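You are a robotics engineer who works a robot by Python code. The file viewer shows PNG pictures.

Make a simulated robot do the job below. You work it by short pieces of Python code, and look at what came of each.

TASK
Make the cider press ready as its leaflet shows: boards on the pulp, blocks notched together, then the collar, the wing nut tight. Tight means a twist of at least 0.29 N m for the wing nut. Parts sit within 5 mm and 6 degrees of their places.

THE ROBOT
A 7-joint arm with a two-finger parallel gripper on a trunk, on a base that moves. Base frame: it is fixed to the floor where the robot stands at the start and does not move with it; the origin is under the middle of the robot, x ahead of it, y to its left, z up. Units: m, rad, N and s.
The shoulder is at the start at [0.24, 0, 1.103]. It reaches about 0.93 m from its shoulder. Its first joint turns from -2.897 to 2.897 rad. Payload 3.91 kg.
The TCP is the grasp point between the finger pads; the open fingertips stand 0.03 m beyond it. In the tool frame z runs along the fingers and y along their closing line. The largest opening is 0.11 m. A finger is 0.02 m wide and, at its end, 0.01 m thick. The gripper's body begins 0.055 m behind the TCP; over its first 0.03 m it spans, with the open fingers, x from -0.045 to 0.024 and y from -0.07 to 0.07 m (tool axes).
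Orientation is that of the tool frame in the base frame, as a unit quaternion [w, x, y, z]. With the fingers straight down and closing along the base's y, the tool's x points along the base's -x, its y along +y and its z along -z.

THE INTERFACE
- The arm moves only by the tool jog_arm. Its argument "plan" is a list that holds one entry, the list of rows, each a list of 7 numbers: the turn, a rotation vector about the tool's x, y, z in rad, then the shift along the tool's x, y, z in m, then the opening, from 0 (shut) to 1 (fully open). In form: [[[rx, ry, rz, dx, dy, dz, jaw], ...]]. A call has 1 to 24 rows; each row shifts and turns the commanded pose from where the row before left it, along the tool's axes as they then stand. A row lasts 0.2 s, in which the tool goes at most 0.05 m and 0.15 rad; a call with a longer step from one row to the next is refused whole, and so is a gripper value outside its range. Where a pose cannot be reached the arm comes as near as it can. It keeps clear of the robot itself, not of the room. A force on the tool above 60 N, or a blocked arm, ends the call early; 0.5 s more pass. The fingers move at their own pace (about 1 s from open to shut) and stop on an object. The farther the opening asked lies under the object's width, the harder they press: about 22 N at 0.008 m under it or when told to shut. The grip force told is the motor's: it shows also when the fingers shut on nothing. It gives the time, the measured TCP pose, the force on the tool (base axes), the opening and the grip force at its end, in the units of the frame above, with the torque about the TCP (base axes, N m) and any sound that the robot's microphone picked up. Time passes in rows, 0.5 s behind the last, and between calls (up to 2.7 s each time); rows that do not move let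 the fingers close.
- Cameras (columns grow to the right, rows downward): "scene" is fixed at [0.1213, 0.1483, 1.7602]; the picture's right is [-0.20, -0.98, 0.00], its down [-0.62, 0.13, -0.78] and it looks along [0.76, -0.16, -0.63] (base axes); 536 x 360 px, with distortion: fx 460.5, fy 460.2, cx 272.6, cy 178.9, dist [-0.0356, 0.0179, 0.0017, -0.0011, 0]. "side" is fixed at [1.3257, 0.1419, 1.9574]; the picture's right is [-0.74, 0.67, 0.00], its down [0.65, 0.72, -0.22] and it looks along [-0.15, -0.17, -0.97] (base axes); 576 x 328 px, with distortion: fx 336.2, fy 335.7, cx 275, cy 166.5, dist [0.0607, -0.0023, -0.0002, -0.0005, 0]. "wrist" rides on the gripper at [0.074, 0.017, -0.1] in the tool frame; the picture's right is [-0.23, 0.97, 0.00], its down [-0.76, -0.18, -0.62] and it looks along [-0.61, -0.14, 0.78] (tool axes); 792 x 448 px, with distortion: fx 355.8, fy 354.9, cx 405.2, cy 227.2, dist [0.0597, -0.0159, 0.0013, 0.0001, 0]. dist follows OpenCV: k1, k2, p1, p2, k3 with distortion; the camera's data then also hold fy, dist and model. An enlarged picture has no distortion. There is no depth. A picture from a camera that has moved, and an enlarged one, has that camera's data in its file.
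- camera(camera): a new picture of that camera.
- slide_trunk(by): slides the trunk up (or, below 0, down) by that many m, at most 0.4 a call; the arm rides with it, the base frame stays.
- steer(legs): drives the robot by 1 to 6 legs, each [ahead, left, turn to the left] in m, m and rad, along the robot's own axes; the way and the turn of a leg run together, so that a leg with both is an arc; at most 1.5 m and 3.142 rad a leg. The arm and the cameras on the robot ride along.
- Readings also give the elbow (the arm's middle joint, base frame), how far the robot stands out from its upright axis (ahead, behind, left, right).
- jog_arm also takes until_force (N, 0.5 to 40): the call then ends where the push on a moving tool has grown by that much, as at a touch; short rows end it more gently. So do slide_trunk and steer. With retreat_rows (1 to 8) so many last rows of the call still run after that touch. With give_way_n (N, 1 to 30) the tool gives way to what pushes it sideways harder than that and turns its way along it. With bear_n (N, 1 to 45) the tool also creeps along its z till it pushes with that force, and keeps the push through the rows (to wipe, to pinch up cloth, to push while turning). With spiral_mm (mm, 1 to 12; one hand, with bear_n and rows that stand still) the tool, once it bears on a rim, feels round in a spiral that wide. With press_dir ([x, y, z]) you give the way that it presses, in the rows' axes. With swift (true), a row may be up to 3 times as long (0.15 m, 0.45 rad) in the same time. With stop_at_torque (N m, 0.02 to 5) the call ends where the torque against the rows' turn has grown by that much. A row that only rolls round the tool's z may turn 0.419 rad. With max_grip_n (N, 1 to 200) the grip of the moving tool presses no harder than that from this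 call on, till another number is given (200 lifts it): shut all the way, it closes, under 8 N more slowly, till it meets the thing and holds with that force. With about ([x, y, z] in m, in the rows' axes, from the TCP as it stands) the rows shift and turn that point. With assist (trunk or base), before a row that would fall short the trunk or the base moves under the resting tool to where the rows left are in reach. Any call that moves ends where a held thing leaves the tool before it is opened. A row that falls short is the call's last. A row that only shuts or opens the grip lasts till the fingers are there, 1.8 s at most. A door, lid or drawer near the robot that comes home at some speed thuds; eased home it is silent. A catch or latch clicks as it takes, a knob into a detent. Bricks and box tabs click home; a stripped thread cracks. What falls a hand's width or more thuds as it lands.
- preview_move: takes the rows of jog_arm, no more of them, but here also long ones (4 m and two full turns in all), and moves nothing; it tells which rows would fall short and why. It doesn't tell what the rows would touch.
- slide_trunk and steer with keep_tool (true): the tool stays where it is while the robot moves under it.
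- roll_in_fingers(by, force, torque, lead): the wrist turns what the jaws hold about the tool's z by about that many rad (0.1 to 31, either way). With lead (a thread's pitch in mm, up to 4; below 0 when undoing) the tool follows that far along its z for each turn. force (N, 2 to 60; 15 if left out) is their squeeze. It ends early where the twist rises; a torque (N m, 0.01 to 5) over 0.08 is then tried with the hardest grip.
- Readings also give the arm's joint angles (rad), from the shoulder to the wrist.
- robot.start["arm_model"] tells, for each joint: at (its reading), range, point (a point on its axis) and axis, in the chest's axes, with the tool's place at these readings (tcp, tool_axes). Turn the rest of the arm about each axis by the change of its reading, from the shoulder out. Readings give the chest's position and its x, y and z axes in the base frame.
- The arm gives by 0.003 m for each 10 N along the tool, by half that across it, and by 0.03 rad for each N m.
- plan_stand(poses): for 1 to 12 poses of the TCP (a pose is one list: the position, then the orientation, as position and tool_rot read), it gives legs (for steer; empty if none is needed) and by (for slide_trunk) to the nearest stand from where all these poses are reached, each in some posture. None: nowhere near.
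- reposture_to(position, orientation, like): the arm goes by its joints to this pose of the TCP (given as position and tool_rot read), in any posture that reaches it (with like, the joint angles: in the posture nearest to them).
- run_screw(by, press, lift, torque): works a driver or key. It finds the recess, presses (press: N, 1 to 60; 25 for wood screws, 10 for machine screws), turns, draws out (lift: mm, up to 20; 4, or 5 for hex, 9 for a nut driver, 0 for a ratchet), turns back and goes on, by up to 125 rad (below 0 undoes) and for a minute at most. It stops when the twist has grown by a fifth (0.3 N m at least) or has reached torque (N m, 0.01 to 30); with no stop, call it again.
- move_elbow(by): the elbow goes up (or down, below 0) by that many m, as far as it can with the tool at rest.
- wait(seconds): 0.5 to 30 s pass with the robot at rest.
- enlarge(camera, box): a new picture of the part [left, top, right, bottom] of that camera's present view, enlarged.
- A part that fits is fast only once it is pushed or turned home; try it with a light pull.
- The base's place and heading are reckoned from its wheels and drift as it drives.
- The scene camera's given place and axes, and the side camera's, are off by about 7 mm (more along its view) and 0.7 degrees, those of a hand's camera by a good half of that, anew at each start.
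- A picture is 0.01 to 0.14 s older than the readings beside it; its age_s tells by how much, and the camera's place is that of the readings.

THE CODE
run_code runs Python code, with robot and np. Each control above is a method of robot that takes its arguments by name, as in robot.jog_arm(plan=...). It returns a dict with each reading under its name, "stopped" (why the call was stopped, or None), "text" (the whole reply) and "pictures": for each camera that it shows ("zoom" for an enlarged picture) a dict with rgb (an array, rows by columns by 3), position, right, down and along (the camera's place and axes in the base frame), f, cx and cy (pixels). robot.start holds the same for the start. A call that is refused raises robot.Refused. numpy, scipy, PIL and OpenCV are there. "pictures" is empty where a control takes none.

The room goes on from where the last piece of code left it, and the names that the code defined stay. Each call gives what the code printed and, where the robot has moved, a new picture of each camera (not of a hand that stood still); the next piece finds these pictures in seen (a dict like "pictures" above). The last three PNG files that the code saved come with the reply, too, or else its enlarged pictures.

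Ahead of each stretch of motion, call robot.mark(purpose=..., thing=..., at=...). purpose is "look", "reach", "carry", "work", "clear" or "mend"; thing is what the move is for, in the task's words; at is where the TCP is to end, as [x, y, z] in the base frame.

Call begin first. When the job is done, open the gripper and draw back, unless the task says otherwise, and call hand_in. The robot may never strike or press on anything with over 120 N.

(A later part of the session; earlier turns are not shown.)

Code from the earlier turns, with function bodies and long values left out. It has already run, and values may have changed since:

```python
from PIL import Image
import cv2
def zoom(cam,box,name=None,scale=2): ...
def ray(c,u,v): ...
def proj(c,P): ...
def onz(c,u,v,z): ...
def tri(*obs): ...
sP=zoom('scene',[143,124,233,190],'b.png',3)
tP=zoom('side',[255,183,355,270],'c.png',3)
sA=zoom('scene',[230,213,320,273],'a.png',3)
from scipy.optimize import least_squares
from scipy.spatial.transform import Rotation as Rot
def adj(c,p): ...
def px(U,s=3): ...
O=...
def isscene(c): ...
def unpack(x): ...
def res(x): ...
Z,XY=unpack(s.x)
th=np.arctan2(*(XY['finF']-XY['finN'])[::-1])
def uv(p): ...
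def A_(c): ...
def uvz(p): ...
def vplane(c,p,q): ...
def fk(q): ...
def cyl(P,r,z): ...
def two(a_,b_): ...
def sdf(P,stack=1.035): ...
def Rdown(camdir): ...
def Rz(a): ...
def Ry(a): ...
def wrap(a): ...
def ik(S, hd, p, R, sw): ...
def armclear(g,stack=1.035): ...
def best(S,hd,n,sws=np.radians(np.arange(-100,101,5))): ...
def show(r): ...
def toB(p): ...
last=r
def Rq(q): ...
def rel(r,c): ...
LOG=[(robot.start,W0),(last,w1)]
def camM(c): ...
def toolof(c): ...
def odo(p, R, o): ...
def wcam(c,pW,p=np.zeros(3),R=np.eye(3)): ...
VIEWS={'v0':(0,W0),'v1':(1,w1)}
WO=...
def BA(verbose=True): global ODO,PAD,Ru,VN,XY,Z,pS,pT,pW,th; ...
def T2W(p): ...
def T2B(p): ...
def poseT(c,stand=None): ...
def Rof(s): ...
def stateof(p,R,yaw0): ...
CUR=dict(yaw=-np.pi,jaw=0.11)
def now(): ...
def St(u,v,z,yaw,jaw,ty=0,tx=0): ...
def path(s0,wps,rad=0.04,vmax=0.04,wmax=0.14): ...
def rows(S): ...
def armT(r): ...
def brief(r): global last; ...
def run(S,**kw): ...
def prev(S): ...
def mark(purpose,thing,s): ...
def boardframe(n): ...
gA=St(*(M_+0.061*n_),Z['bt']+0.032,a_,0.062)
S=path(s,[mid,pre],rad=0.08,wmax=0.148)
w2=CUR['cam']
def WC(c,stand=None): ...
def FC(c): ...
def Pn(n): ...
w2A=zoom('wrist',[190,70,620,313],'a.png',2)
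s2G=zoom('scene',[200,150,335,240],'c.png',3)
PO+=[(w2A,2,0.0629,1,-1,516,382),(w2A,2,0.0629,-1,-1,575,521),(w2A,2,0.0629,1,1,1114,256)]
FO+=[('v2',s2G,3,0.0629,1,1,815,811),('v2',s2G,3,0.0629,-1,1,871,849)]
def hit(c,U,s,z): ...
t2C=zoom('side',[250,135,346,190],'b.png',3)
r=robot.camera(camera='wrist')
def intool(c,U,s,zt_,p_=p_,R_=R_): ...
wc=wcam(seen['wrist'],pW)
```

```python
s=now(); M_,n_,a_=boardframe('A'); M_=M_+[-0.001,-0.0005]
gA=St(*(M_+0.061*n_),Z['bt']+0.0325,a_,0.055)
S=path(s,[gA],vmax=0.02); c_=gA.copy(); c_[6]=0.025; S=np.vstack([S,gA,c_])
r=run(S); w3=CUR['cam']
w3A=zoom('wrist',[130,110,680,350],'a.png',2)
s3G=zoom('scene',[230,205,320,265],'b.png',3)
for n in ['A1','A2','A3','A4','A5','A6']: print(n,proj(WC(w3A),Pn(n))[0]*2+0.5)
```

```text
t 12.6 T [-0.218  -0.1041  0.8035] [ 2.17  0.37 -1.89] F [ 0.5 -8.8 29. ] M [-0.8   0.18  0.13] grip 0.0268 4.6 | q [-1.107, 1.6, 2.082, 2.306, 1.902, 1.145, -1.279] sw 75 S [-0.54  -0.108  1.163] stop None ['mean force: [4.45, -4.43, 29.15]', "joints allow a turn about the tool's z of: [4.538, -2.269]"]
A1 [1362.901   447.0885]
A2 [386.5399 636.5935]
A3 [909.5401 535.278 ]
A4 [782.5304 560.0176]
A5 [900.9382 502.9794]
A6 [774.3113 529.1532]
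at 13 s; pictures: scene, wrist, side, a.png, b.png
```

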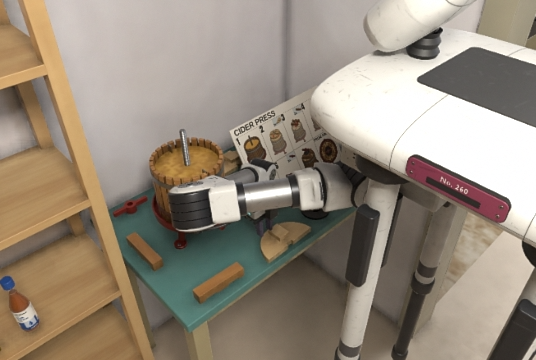

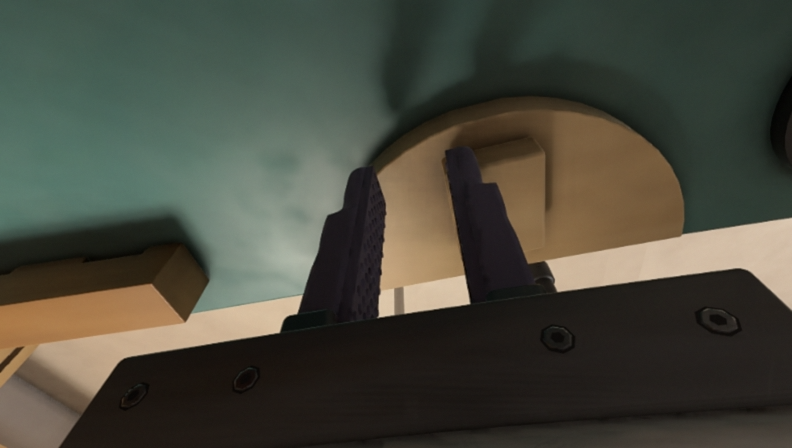

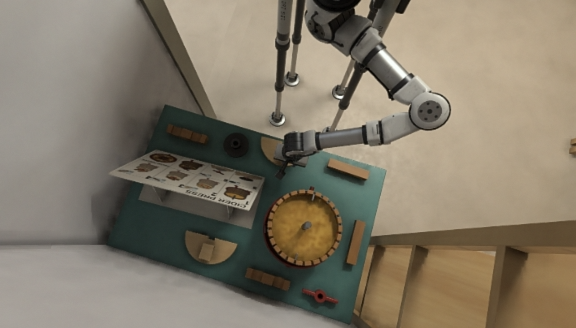

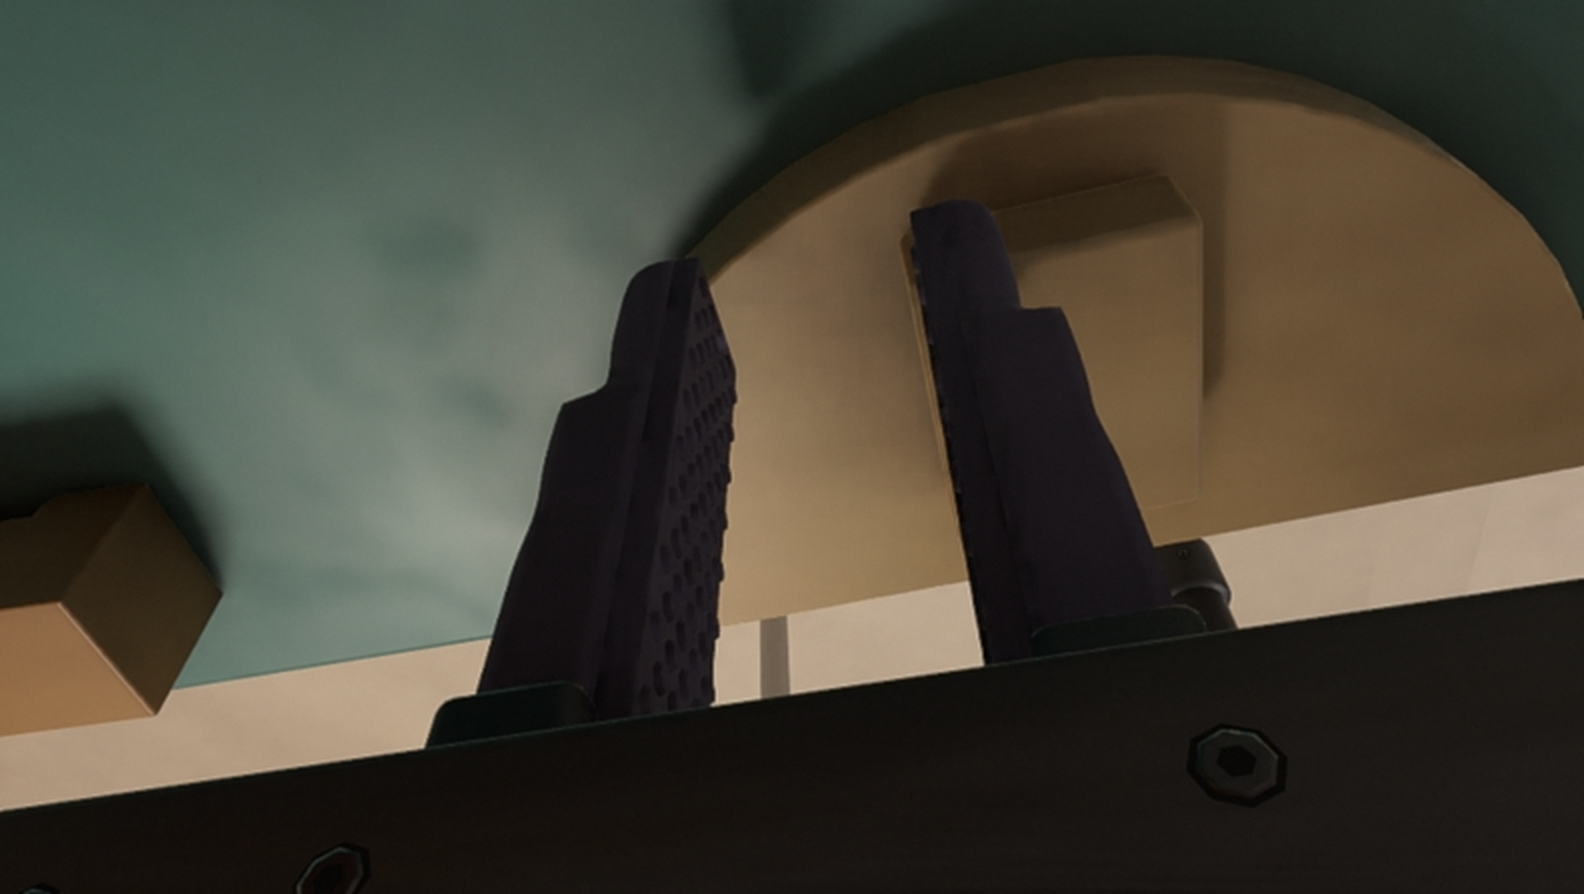

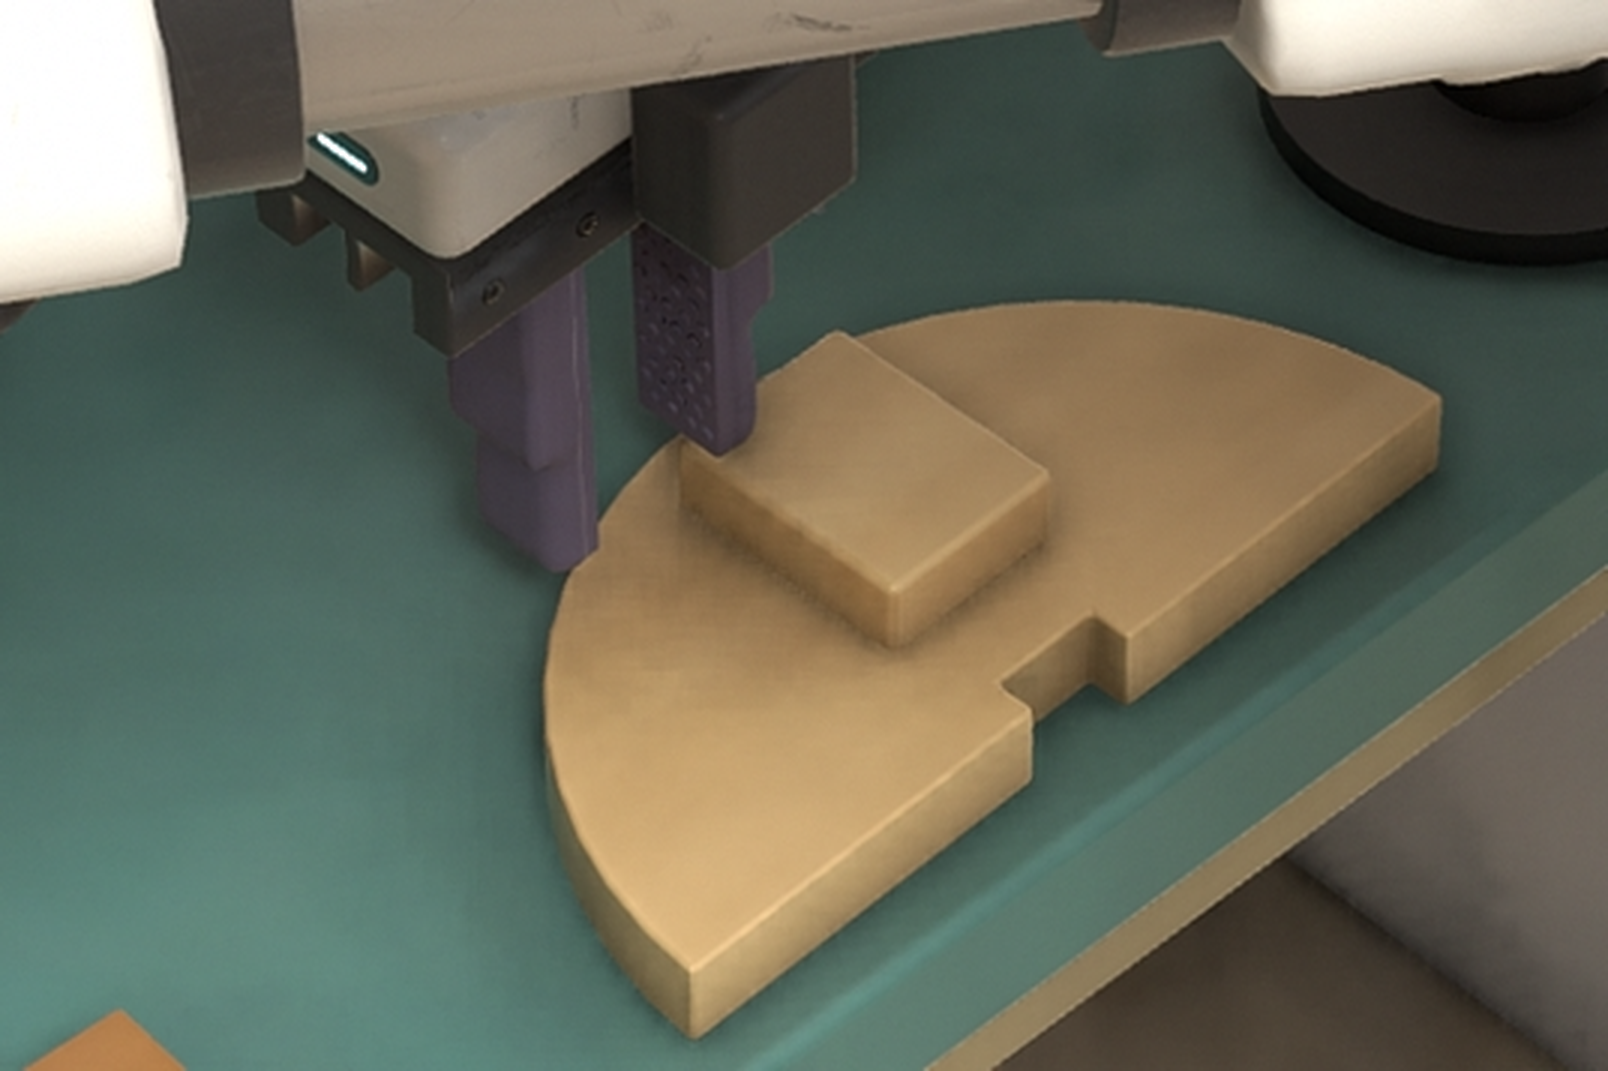

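```python
old=[hit(FC(sA),U,3,Z['bt']) for U in [(1229,322),(459,909),(908,567),(808,643)]]
new=[hit(FC(s3G),U,3,Z['bt']) for U in [(1442,397),(692,970),(1128,635),(1031,709)]]
print(np.array(new)-old)
def frame2(a,b,M):
    e=(b-a)[:2]; e=e/np.linalg.norm(e); nn=np.array([e[1],-e[0]]); return M[:2],nn,np.degrees(np.arctan2(nn[1],nn[0]))
M_,n_,a_=frame2(new[0],new[1],np.mean(new,0)); M_=M_+[-0.001,-0.0005]; print(M_,a_)
g2=St(*(M_+0.061*n_),Z['bt']+0.0325,a_,0.062)
s0=gA.copy(); s0[6]=0.0268; up=s0.copy(); up[2]+=0.034; pre=g2.copy(); pre[2]+=0.028
mark('mend','board',g2)
r=run(path(s0,[up,pre],rad=0.012,vmax=0.025)); w4=CUR['cam']
w4A=zoom('wrist',[160,60,680,354],'a.png',2)
```

```text
[[-0.014  -0.0388  0.    ]
 [-0.0131 -0.0388  0.    ]
 [-0.0133 -0.0389  0.    ]
 [-0.0132 -0.0389  0.    ]]
[-0.2949 -0.139 ] 2.1577571772656485
t 14.0 T [-0.2324 -0.1372  0.8197] [1.78 0.33 0.1 ] F [ 0.1 -0.3  0.7] M [-0.01  0.01  0.01] grip 0.0617 0.1 | q [-1.012, 1.602, 2.042, 2.363, 1.901, 1.223, -1.421] sw 77 S [-0.54  -0.107  1.163] stop None ["joints allow a turn about the tool's z of: [4.538, -1.92]"]
at 14 s; pictures: scene, wrist, side, a.png
```

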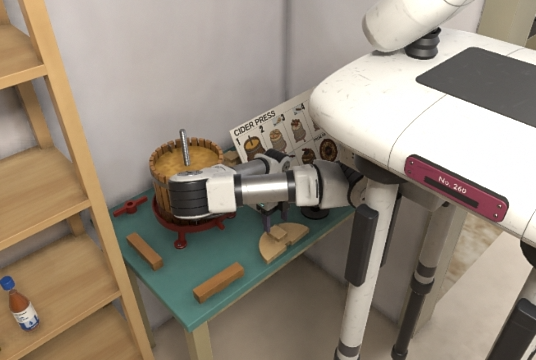

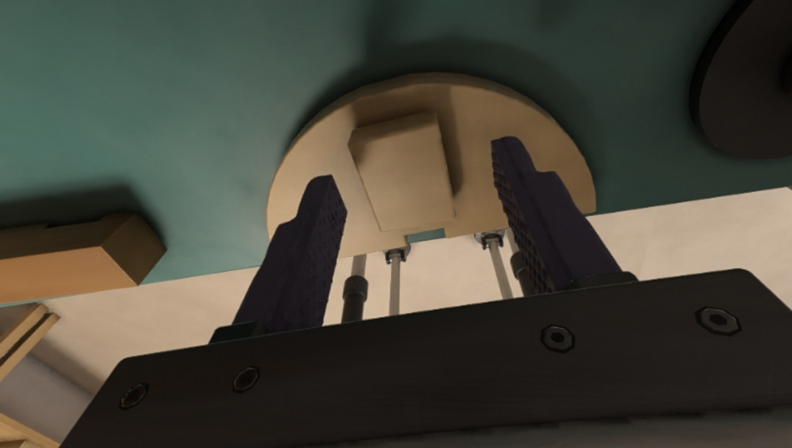

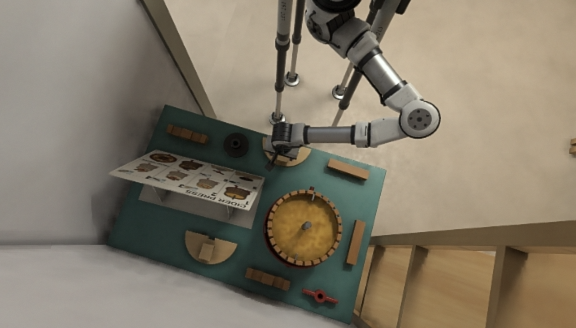

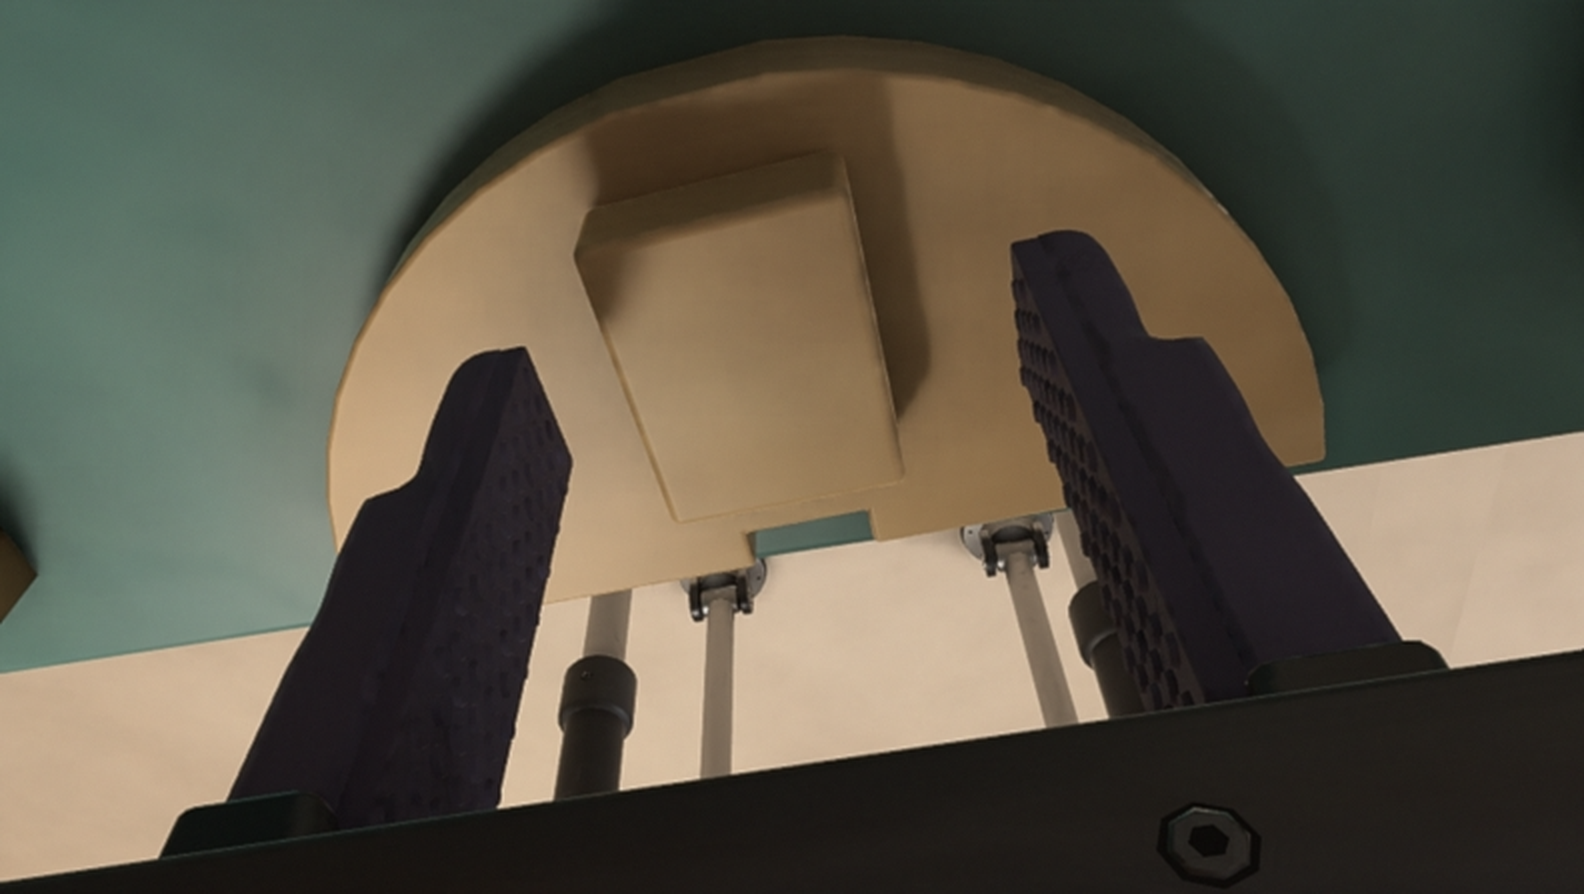

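```python
def fit4(obs,x0,zfix=None,full=False):
    # obs: list of (cam, scale, [(model point, pixel),...]); returns x,y,z,yaw(,tilts)
    def res(x):
        R=Rz(x[3]) if not full else Rz(x[3])@Rot.from_rotvec([x[4],x[5],0]).as_matrix(); r=[]
        for c,s_,pr_ in obs: r+=list((proj(c,np.array([m for m,_ in pr_])@R.T+x[:3])-px([u for _,u in pr_],s_)).ravel())
        if zfix is not None: r.append((x[2]-zfix)*1e5)
        return r
    s=least_squares(res,np.r_[x0,0,0] if full else x0,x_scale=1e-3); print('fit',s.x[:3],np.degrees(s.x[3:]).round(2),'rms',np.sqrt(np.mean(s.fun**2)).round(2)); return s.x
BM=dict(c1=(0,-0.0923,0),c2=(0,0.0923,0),n1=(0,-0.012,0),n2=(0,0.012,0),m1=(0.008,-0.012,0),m2=(0.008,0.012,0),h1=(0.0757,-0.0198,0.0152),h2=(0.0757,0.0198,0.0152),h3=(0.025,0.0198,0.0152),h4=(0.025,-0.0198,0.0152))
def pairs(M,**k): return [(M[a],b) for a,b in k.items()]
xA=fit4([(WC(w4A),2,pairs(BM,c1=(1325,460),n1=(877,541),n2=(751,565),m1=(869,510),m2=(744,533),h1=(855,189),h2=(573,254),h3=(675,523),h4=(905,479)))],[-0.295,-0.139,0.758,0.04])
s=now(); n_=np.array([np.cos(xA[3]),np.sin(xA[3])])
gA=St(*(xA[:2]+0.061*n_),xA[2]+0.0325,np.degrees(xA[3]),0.062); print(gA-s)
def grip(w,**kw):
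    r=robot.jog_arm(plan=[[[0,0,0,0,0,0,w/0.11]]],**kw); CUR['jaw']=w; brief(r); return r
mark('reach','board',gA)
r=run(np.array([s,(s+gA)/2,gA]),until_force=5)
if not r['stopped'] and abs(r['contact_force'][2])<4: r=grip(0.025)
w5A=zoom('wrist',[130,100,680,380],'a.png',2)
```

```text
fit [-0.2939 -0.1336  0.758 ] [2.24] rms 0.86
[-0.0006  0.0059 -0.0292  0.008  -0.0057 -0.0018  0.    ]
t 15.6 T [-0.2331 -0.1324  0.7911] [ 2.27 -0.28 -0.24] F [-0.4 -0.2  1.1] M [0.03 0.02 0.02] grip 0.0617 0.0 | q [-1.019, 1.56, 2.112, 2.325, 1.962, 1.189, -1.408] sw 77 S [-0.54  -0.107  1.163] stop None ["joints allow a turn about the tool's z of: [4.712, -2.094]"]
t 16.6 T [-0.233  -0.1323  0.7912] [ 2.27 -0.29 -0.23] F [0.6 0.9 0.5] M [-0.02  0.06 -0.05] grip 0.0396 21.9 | q [-1.019, 1.56, 2.112, 2.325, 1.962, 1.189, -1.408] sw 77 S [-0.54  -0.107  1.163] stop None ['mean force: [-0.14, 0.06, 0.0]', "joints allow a turn about the tool's z of: [4.712, -2.094]"]
at 17 s; pictures: scene, wrist, side, a.png
```

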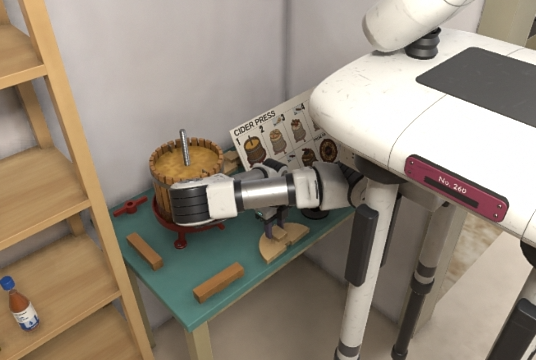

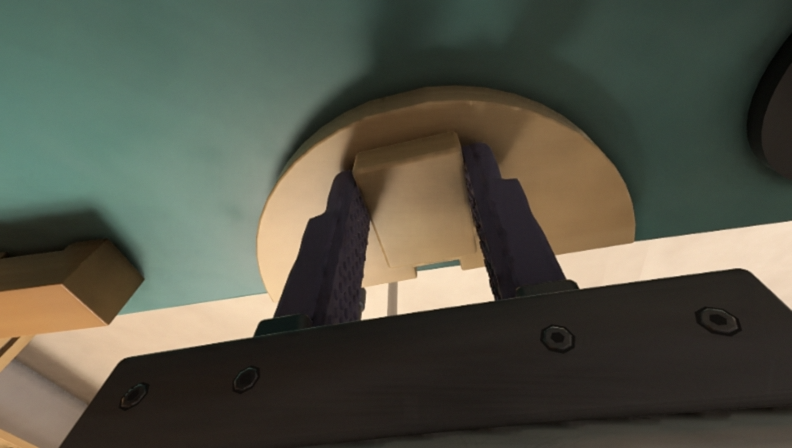

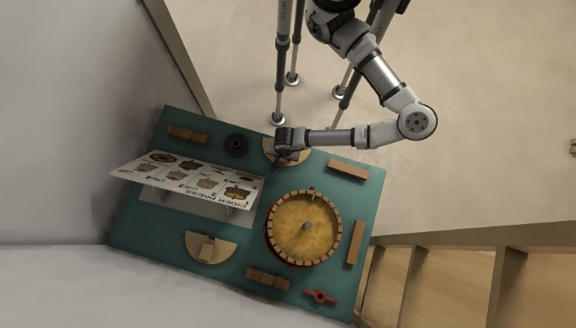

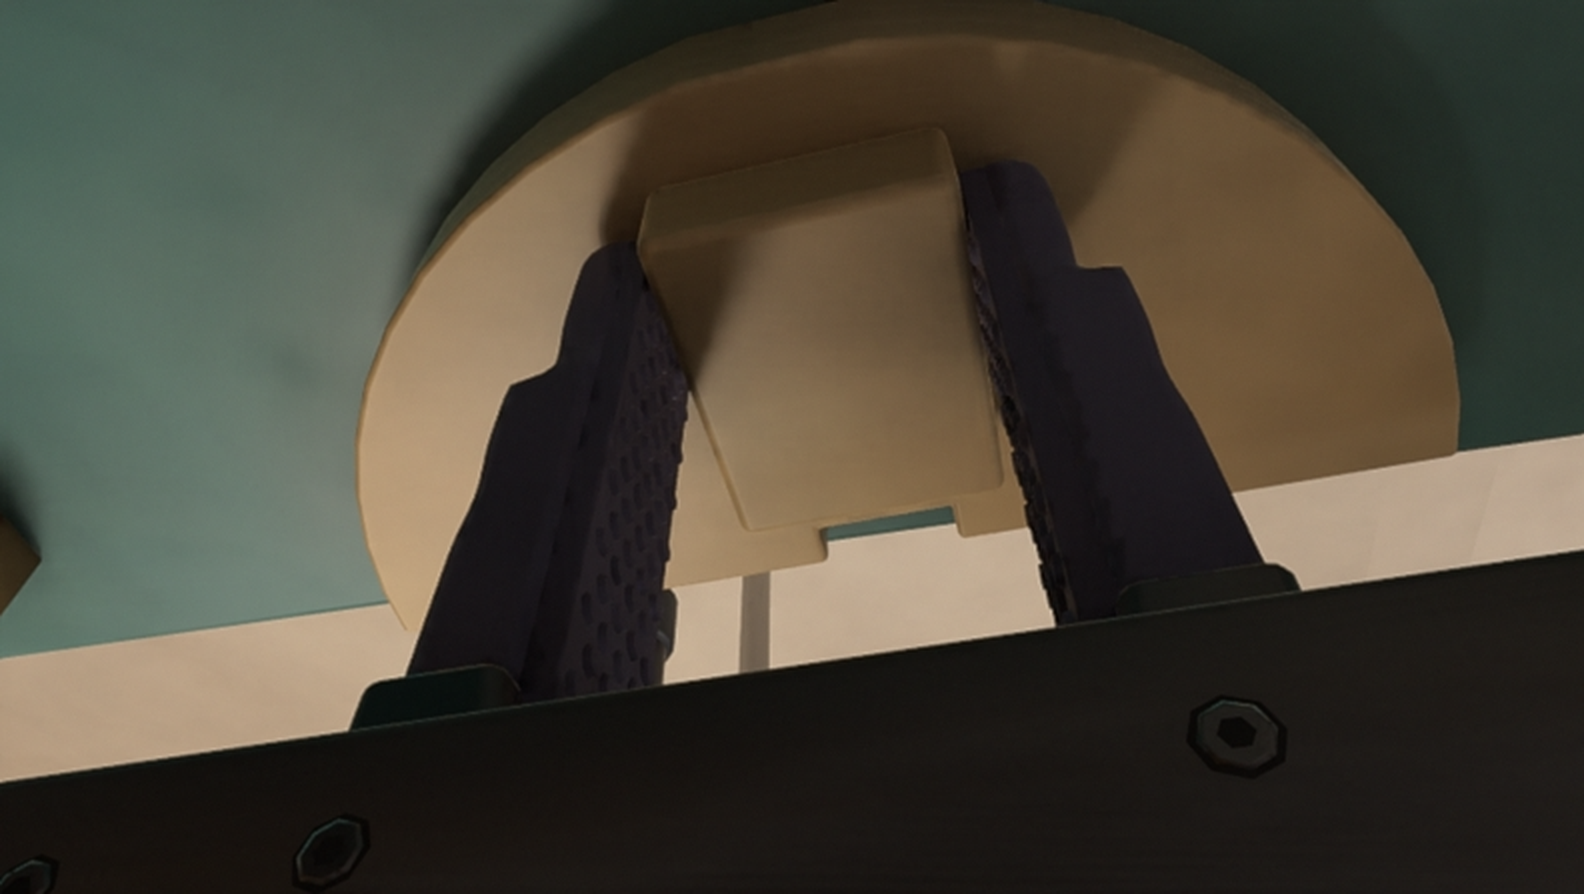

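```python
s=now(); J=0.025
S=path(s,[St(s[0],s[1],0.85,0,J),St(-0.21,-0.125,1.085,-60,J),St(-0.01,-0.105,1.085,-90,J),St(0,-0.068,1.056,-90,J)],rad=[0.03,0.06,0.03])
pr=prev(S)
mark('carry','board',St(0,-0.064,1.014,-90,J))
r=run(S); w6=CUR['cam']
w6A=zoom('wrist',[130,70,680,381],'a.png',2)
s6=zoom('scene',[143,124,233,190],'b.png',3)
t6=zoom('side',[255,183,355,270],'c.png',3)
```

```text
17 rows; every row is in reach
t 20.5 T [ 0.0004 -0.0644  1.0531] [-89.82   0.03   0.12] F [-0.1  0.6 -2.3] M [-0.04  0.03  0.  ] grip 0.0396 22.0 | q [-0.885, 1.763, 1.508, 1.613, 1.377, 1.623, 0.845] sw 84 S [-0.54  -0.107  1.163] stop None ["joints allow a turn about the tool's z of: [2.094, -4.014]"]
at 21 s; pictures: scene, wrist, side, a.png, b.png, c.png
```

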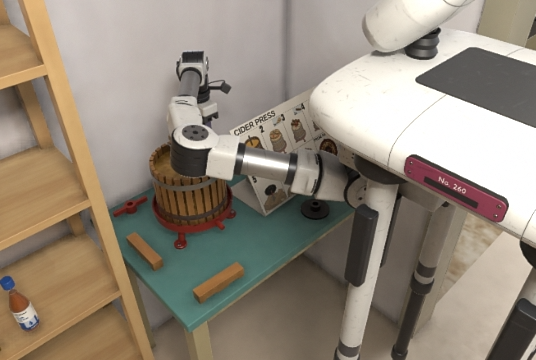

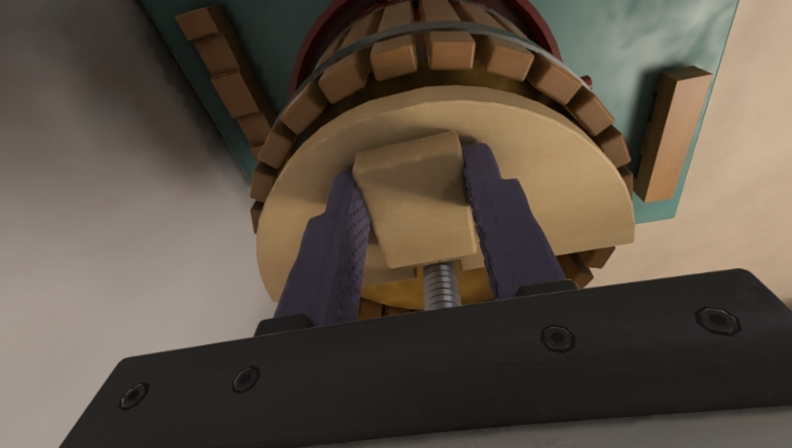

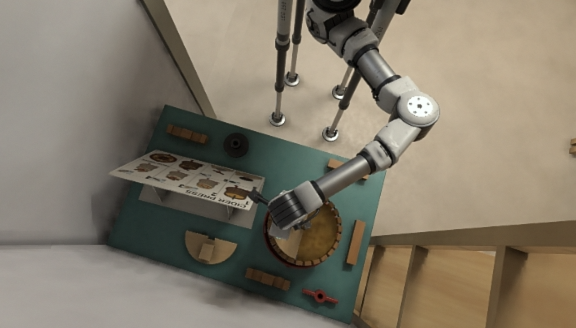

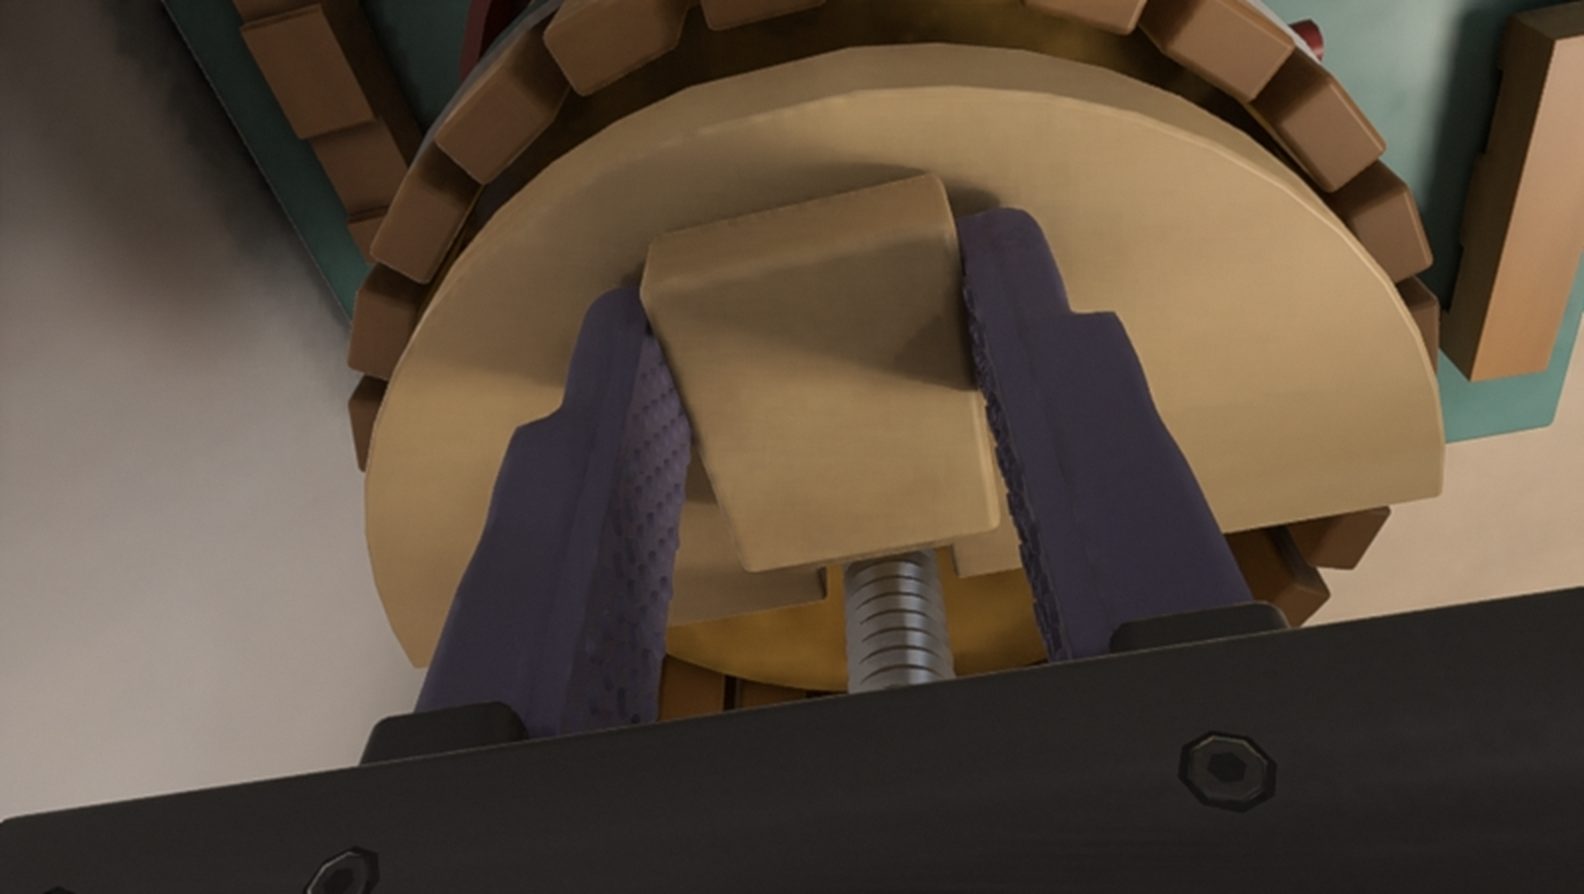

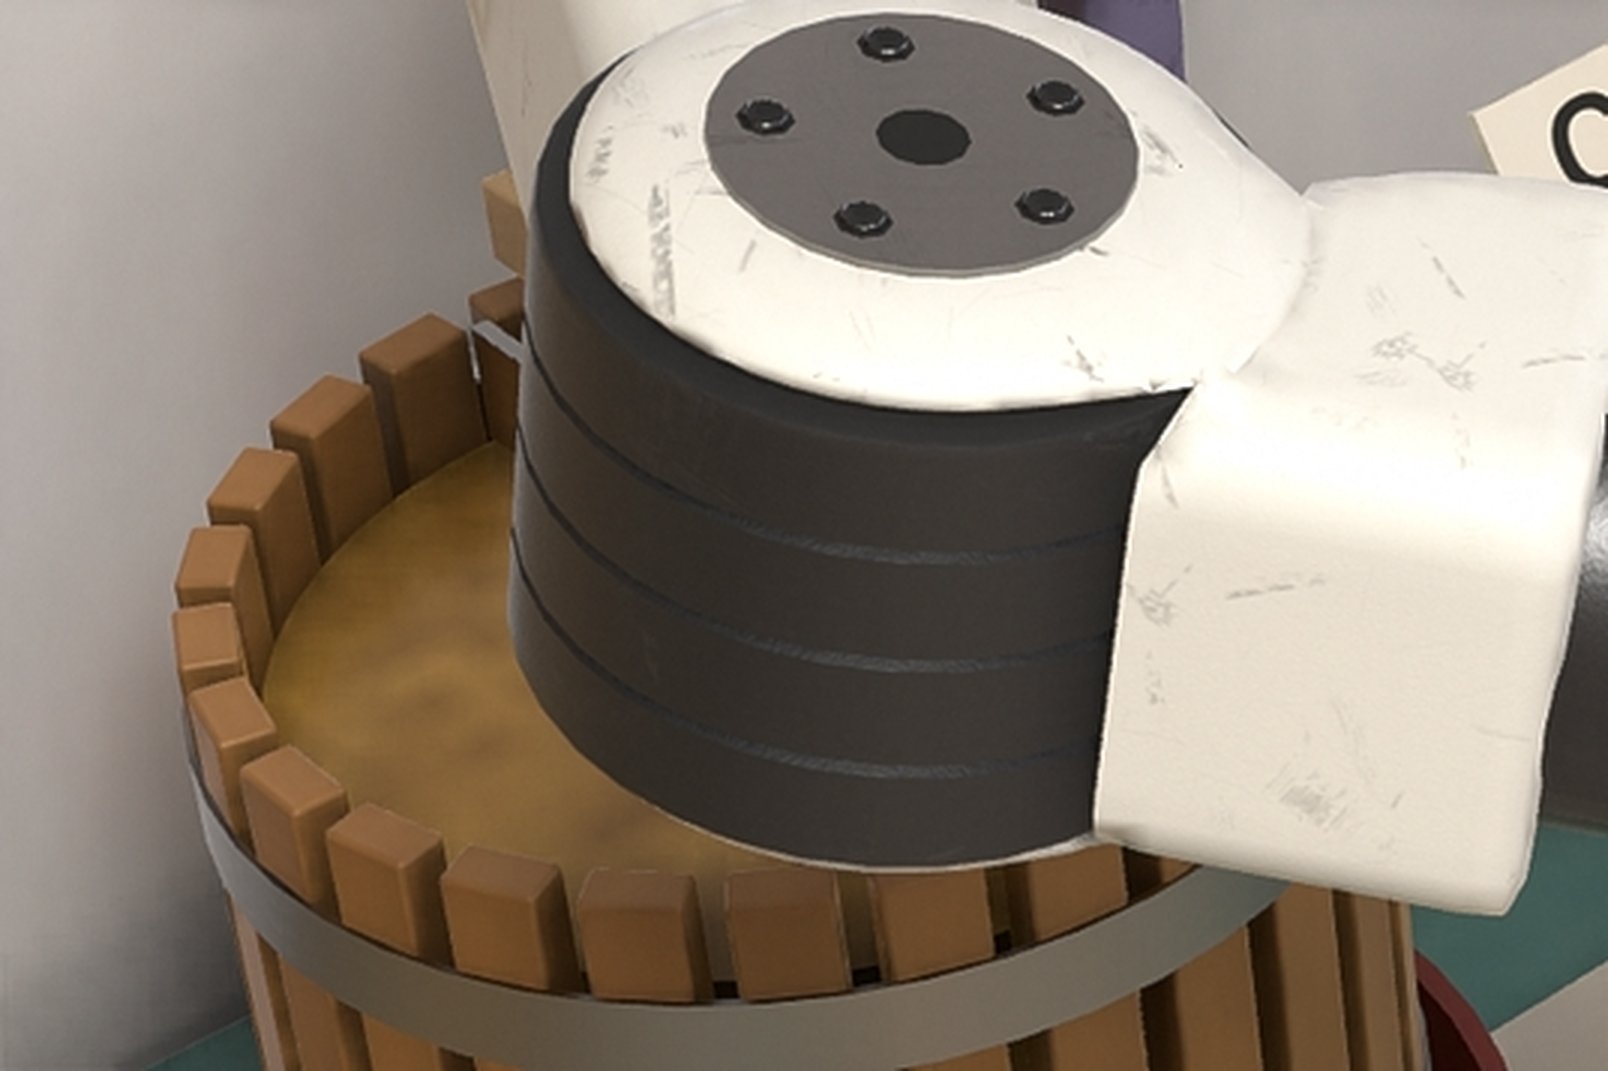

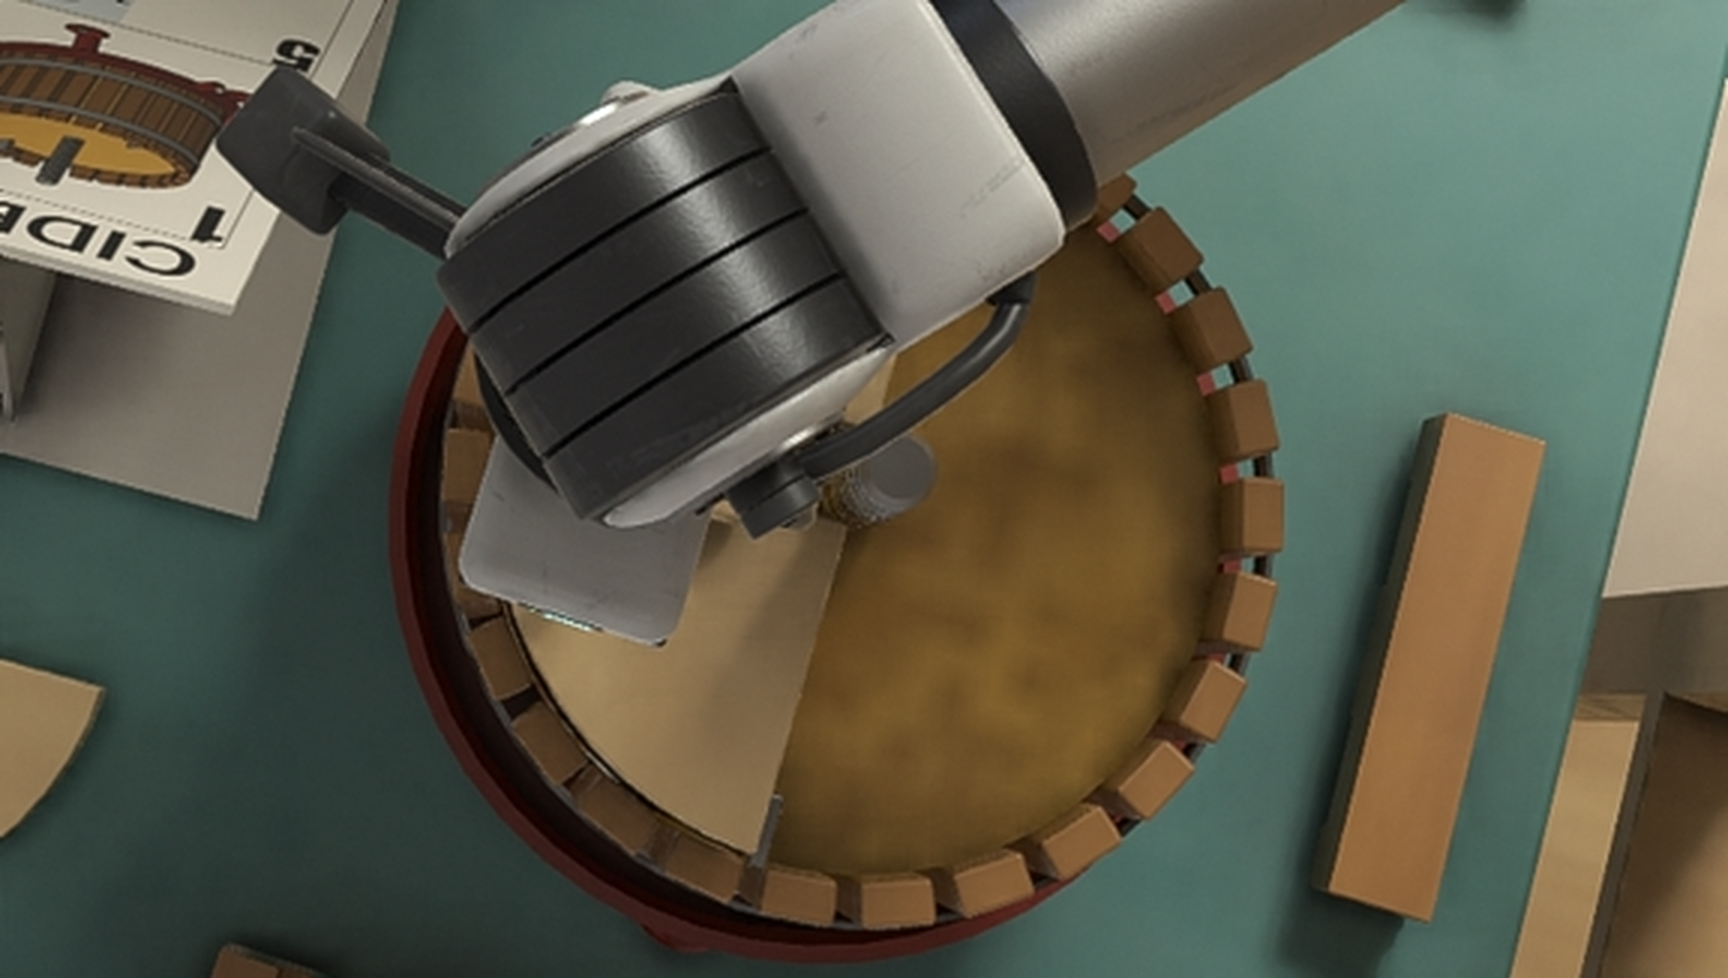

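```python
def overlay(c,cam,lines,name,scale=2,gain=1.0):
    im=cv2.resize(np.clip(c['rgb']*gain,0,255).astype(np.uint8),None,fx=scale,fy=scale,interpolation=cv2.INTER_CUBIC)
    for L in lines:
        U=(proj(cam,L)+0.5)*scale-0.5
        if abs(U).max()<2e4: cv2.polylines(im,[np.round(U*16).astype(np.int32)],False,(0,255,0),1,cv2.LINE_AA,4)
    Image.fromarray(im).save(name)
def stave(k,ri=0.0942,ro=0.105,hw=0.0093,z=0.9915):
    return np.array([[ri,-hw,z],[ro,-hw,z],[ro,hw,z],[ri,hw,z],[ri,-hw,z]])@Rz((k+0.5)*2*np.pi/26).T
def circ(r,z,c=(0,0),a0=0,a1=2*np.pi):
    a=np.linspace(a0,a1,60); return np.stack([c[0]+r*np.cos(a),c[1]+r*np.sin(a),np.full(60,z)],1)
def fins(): return [np.array([[0.078,-0.002,0],[0.078,0.002,0],[0.096,0.002,0],[0.096,-0.002,0],[0.078,-0.002,0]])*[sg,1,1]+[0,0,Z['fin']] for sg in(1,-1)]
def press(d=(0,0,0)): return [L+d for L in [stave(k) for k in range(26)]+fins()+[circ(0.0068,Z['sp']),circ(0.0085,0.963)]]
xA=fit4([(WC(w6A),2,pairs(BM,c1=(1440,495),c2=(415,669),n1=(960,577),n2=(823,601),h1=(951,221),h2=(639,292),h3=(747,573),h4=(1000,527)))],[0,0,1.02,-1.57],full=True)
overlay(tP,FC(tP),press(),'b.png',3); overlay(sP,FC(sP),press(),'c.png',3)
w6B=zoom('wrist',[160,15,710,326]); overlay(w6B,WC(w6B),press()+[circ(0.0085,z) for z in(1.02,1.04,1.055)],'a.png',2,1.4)
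```

```text
fit [-0.0001 -0.0041  1.0203] [-89.47   0.64   0.05] rms 0.64
at 21 s; pictures: b.png, c.png, a.png
```

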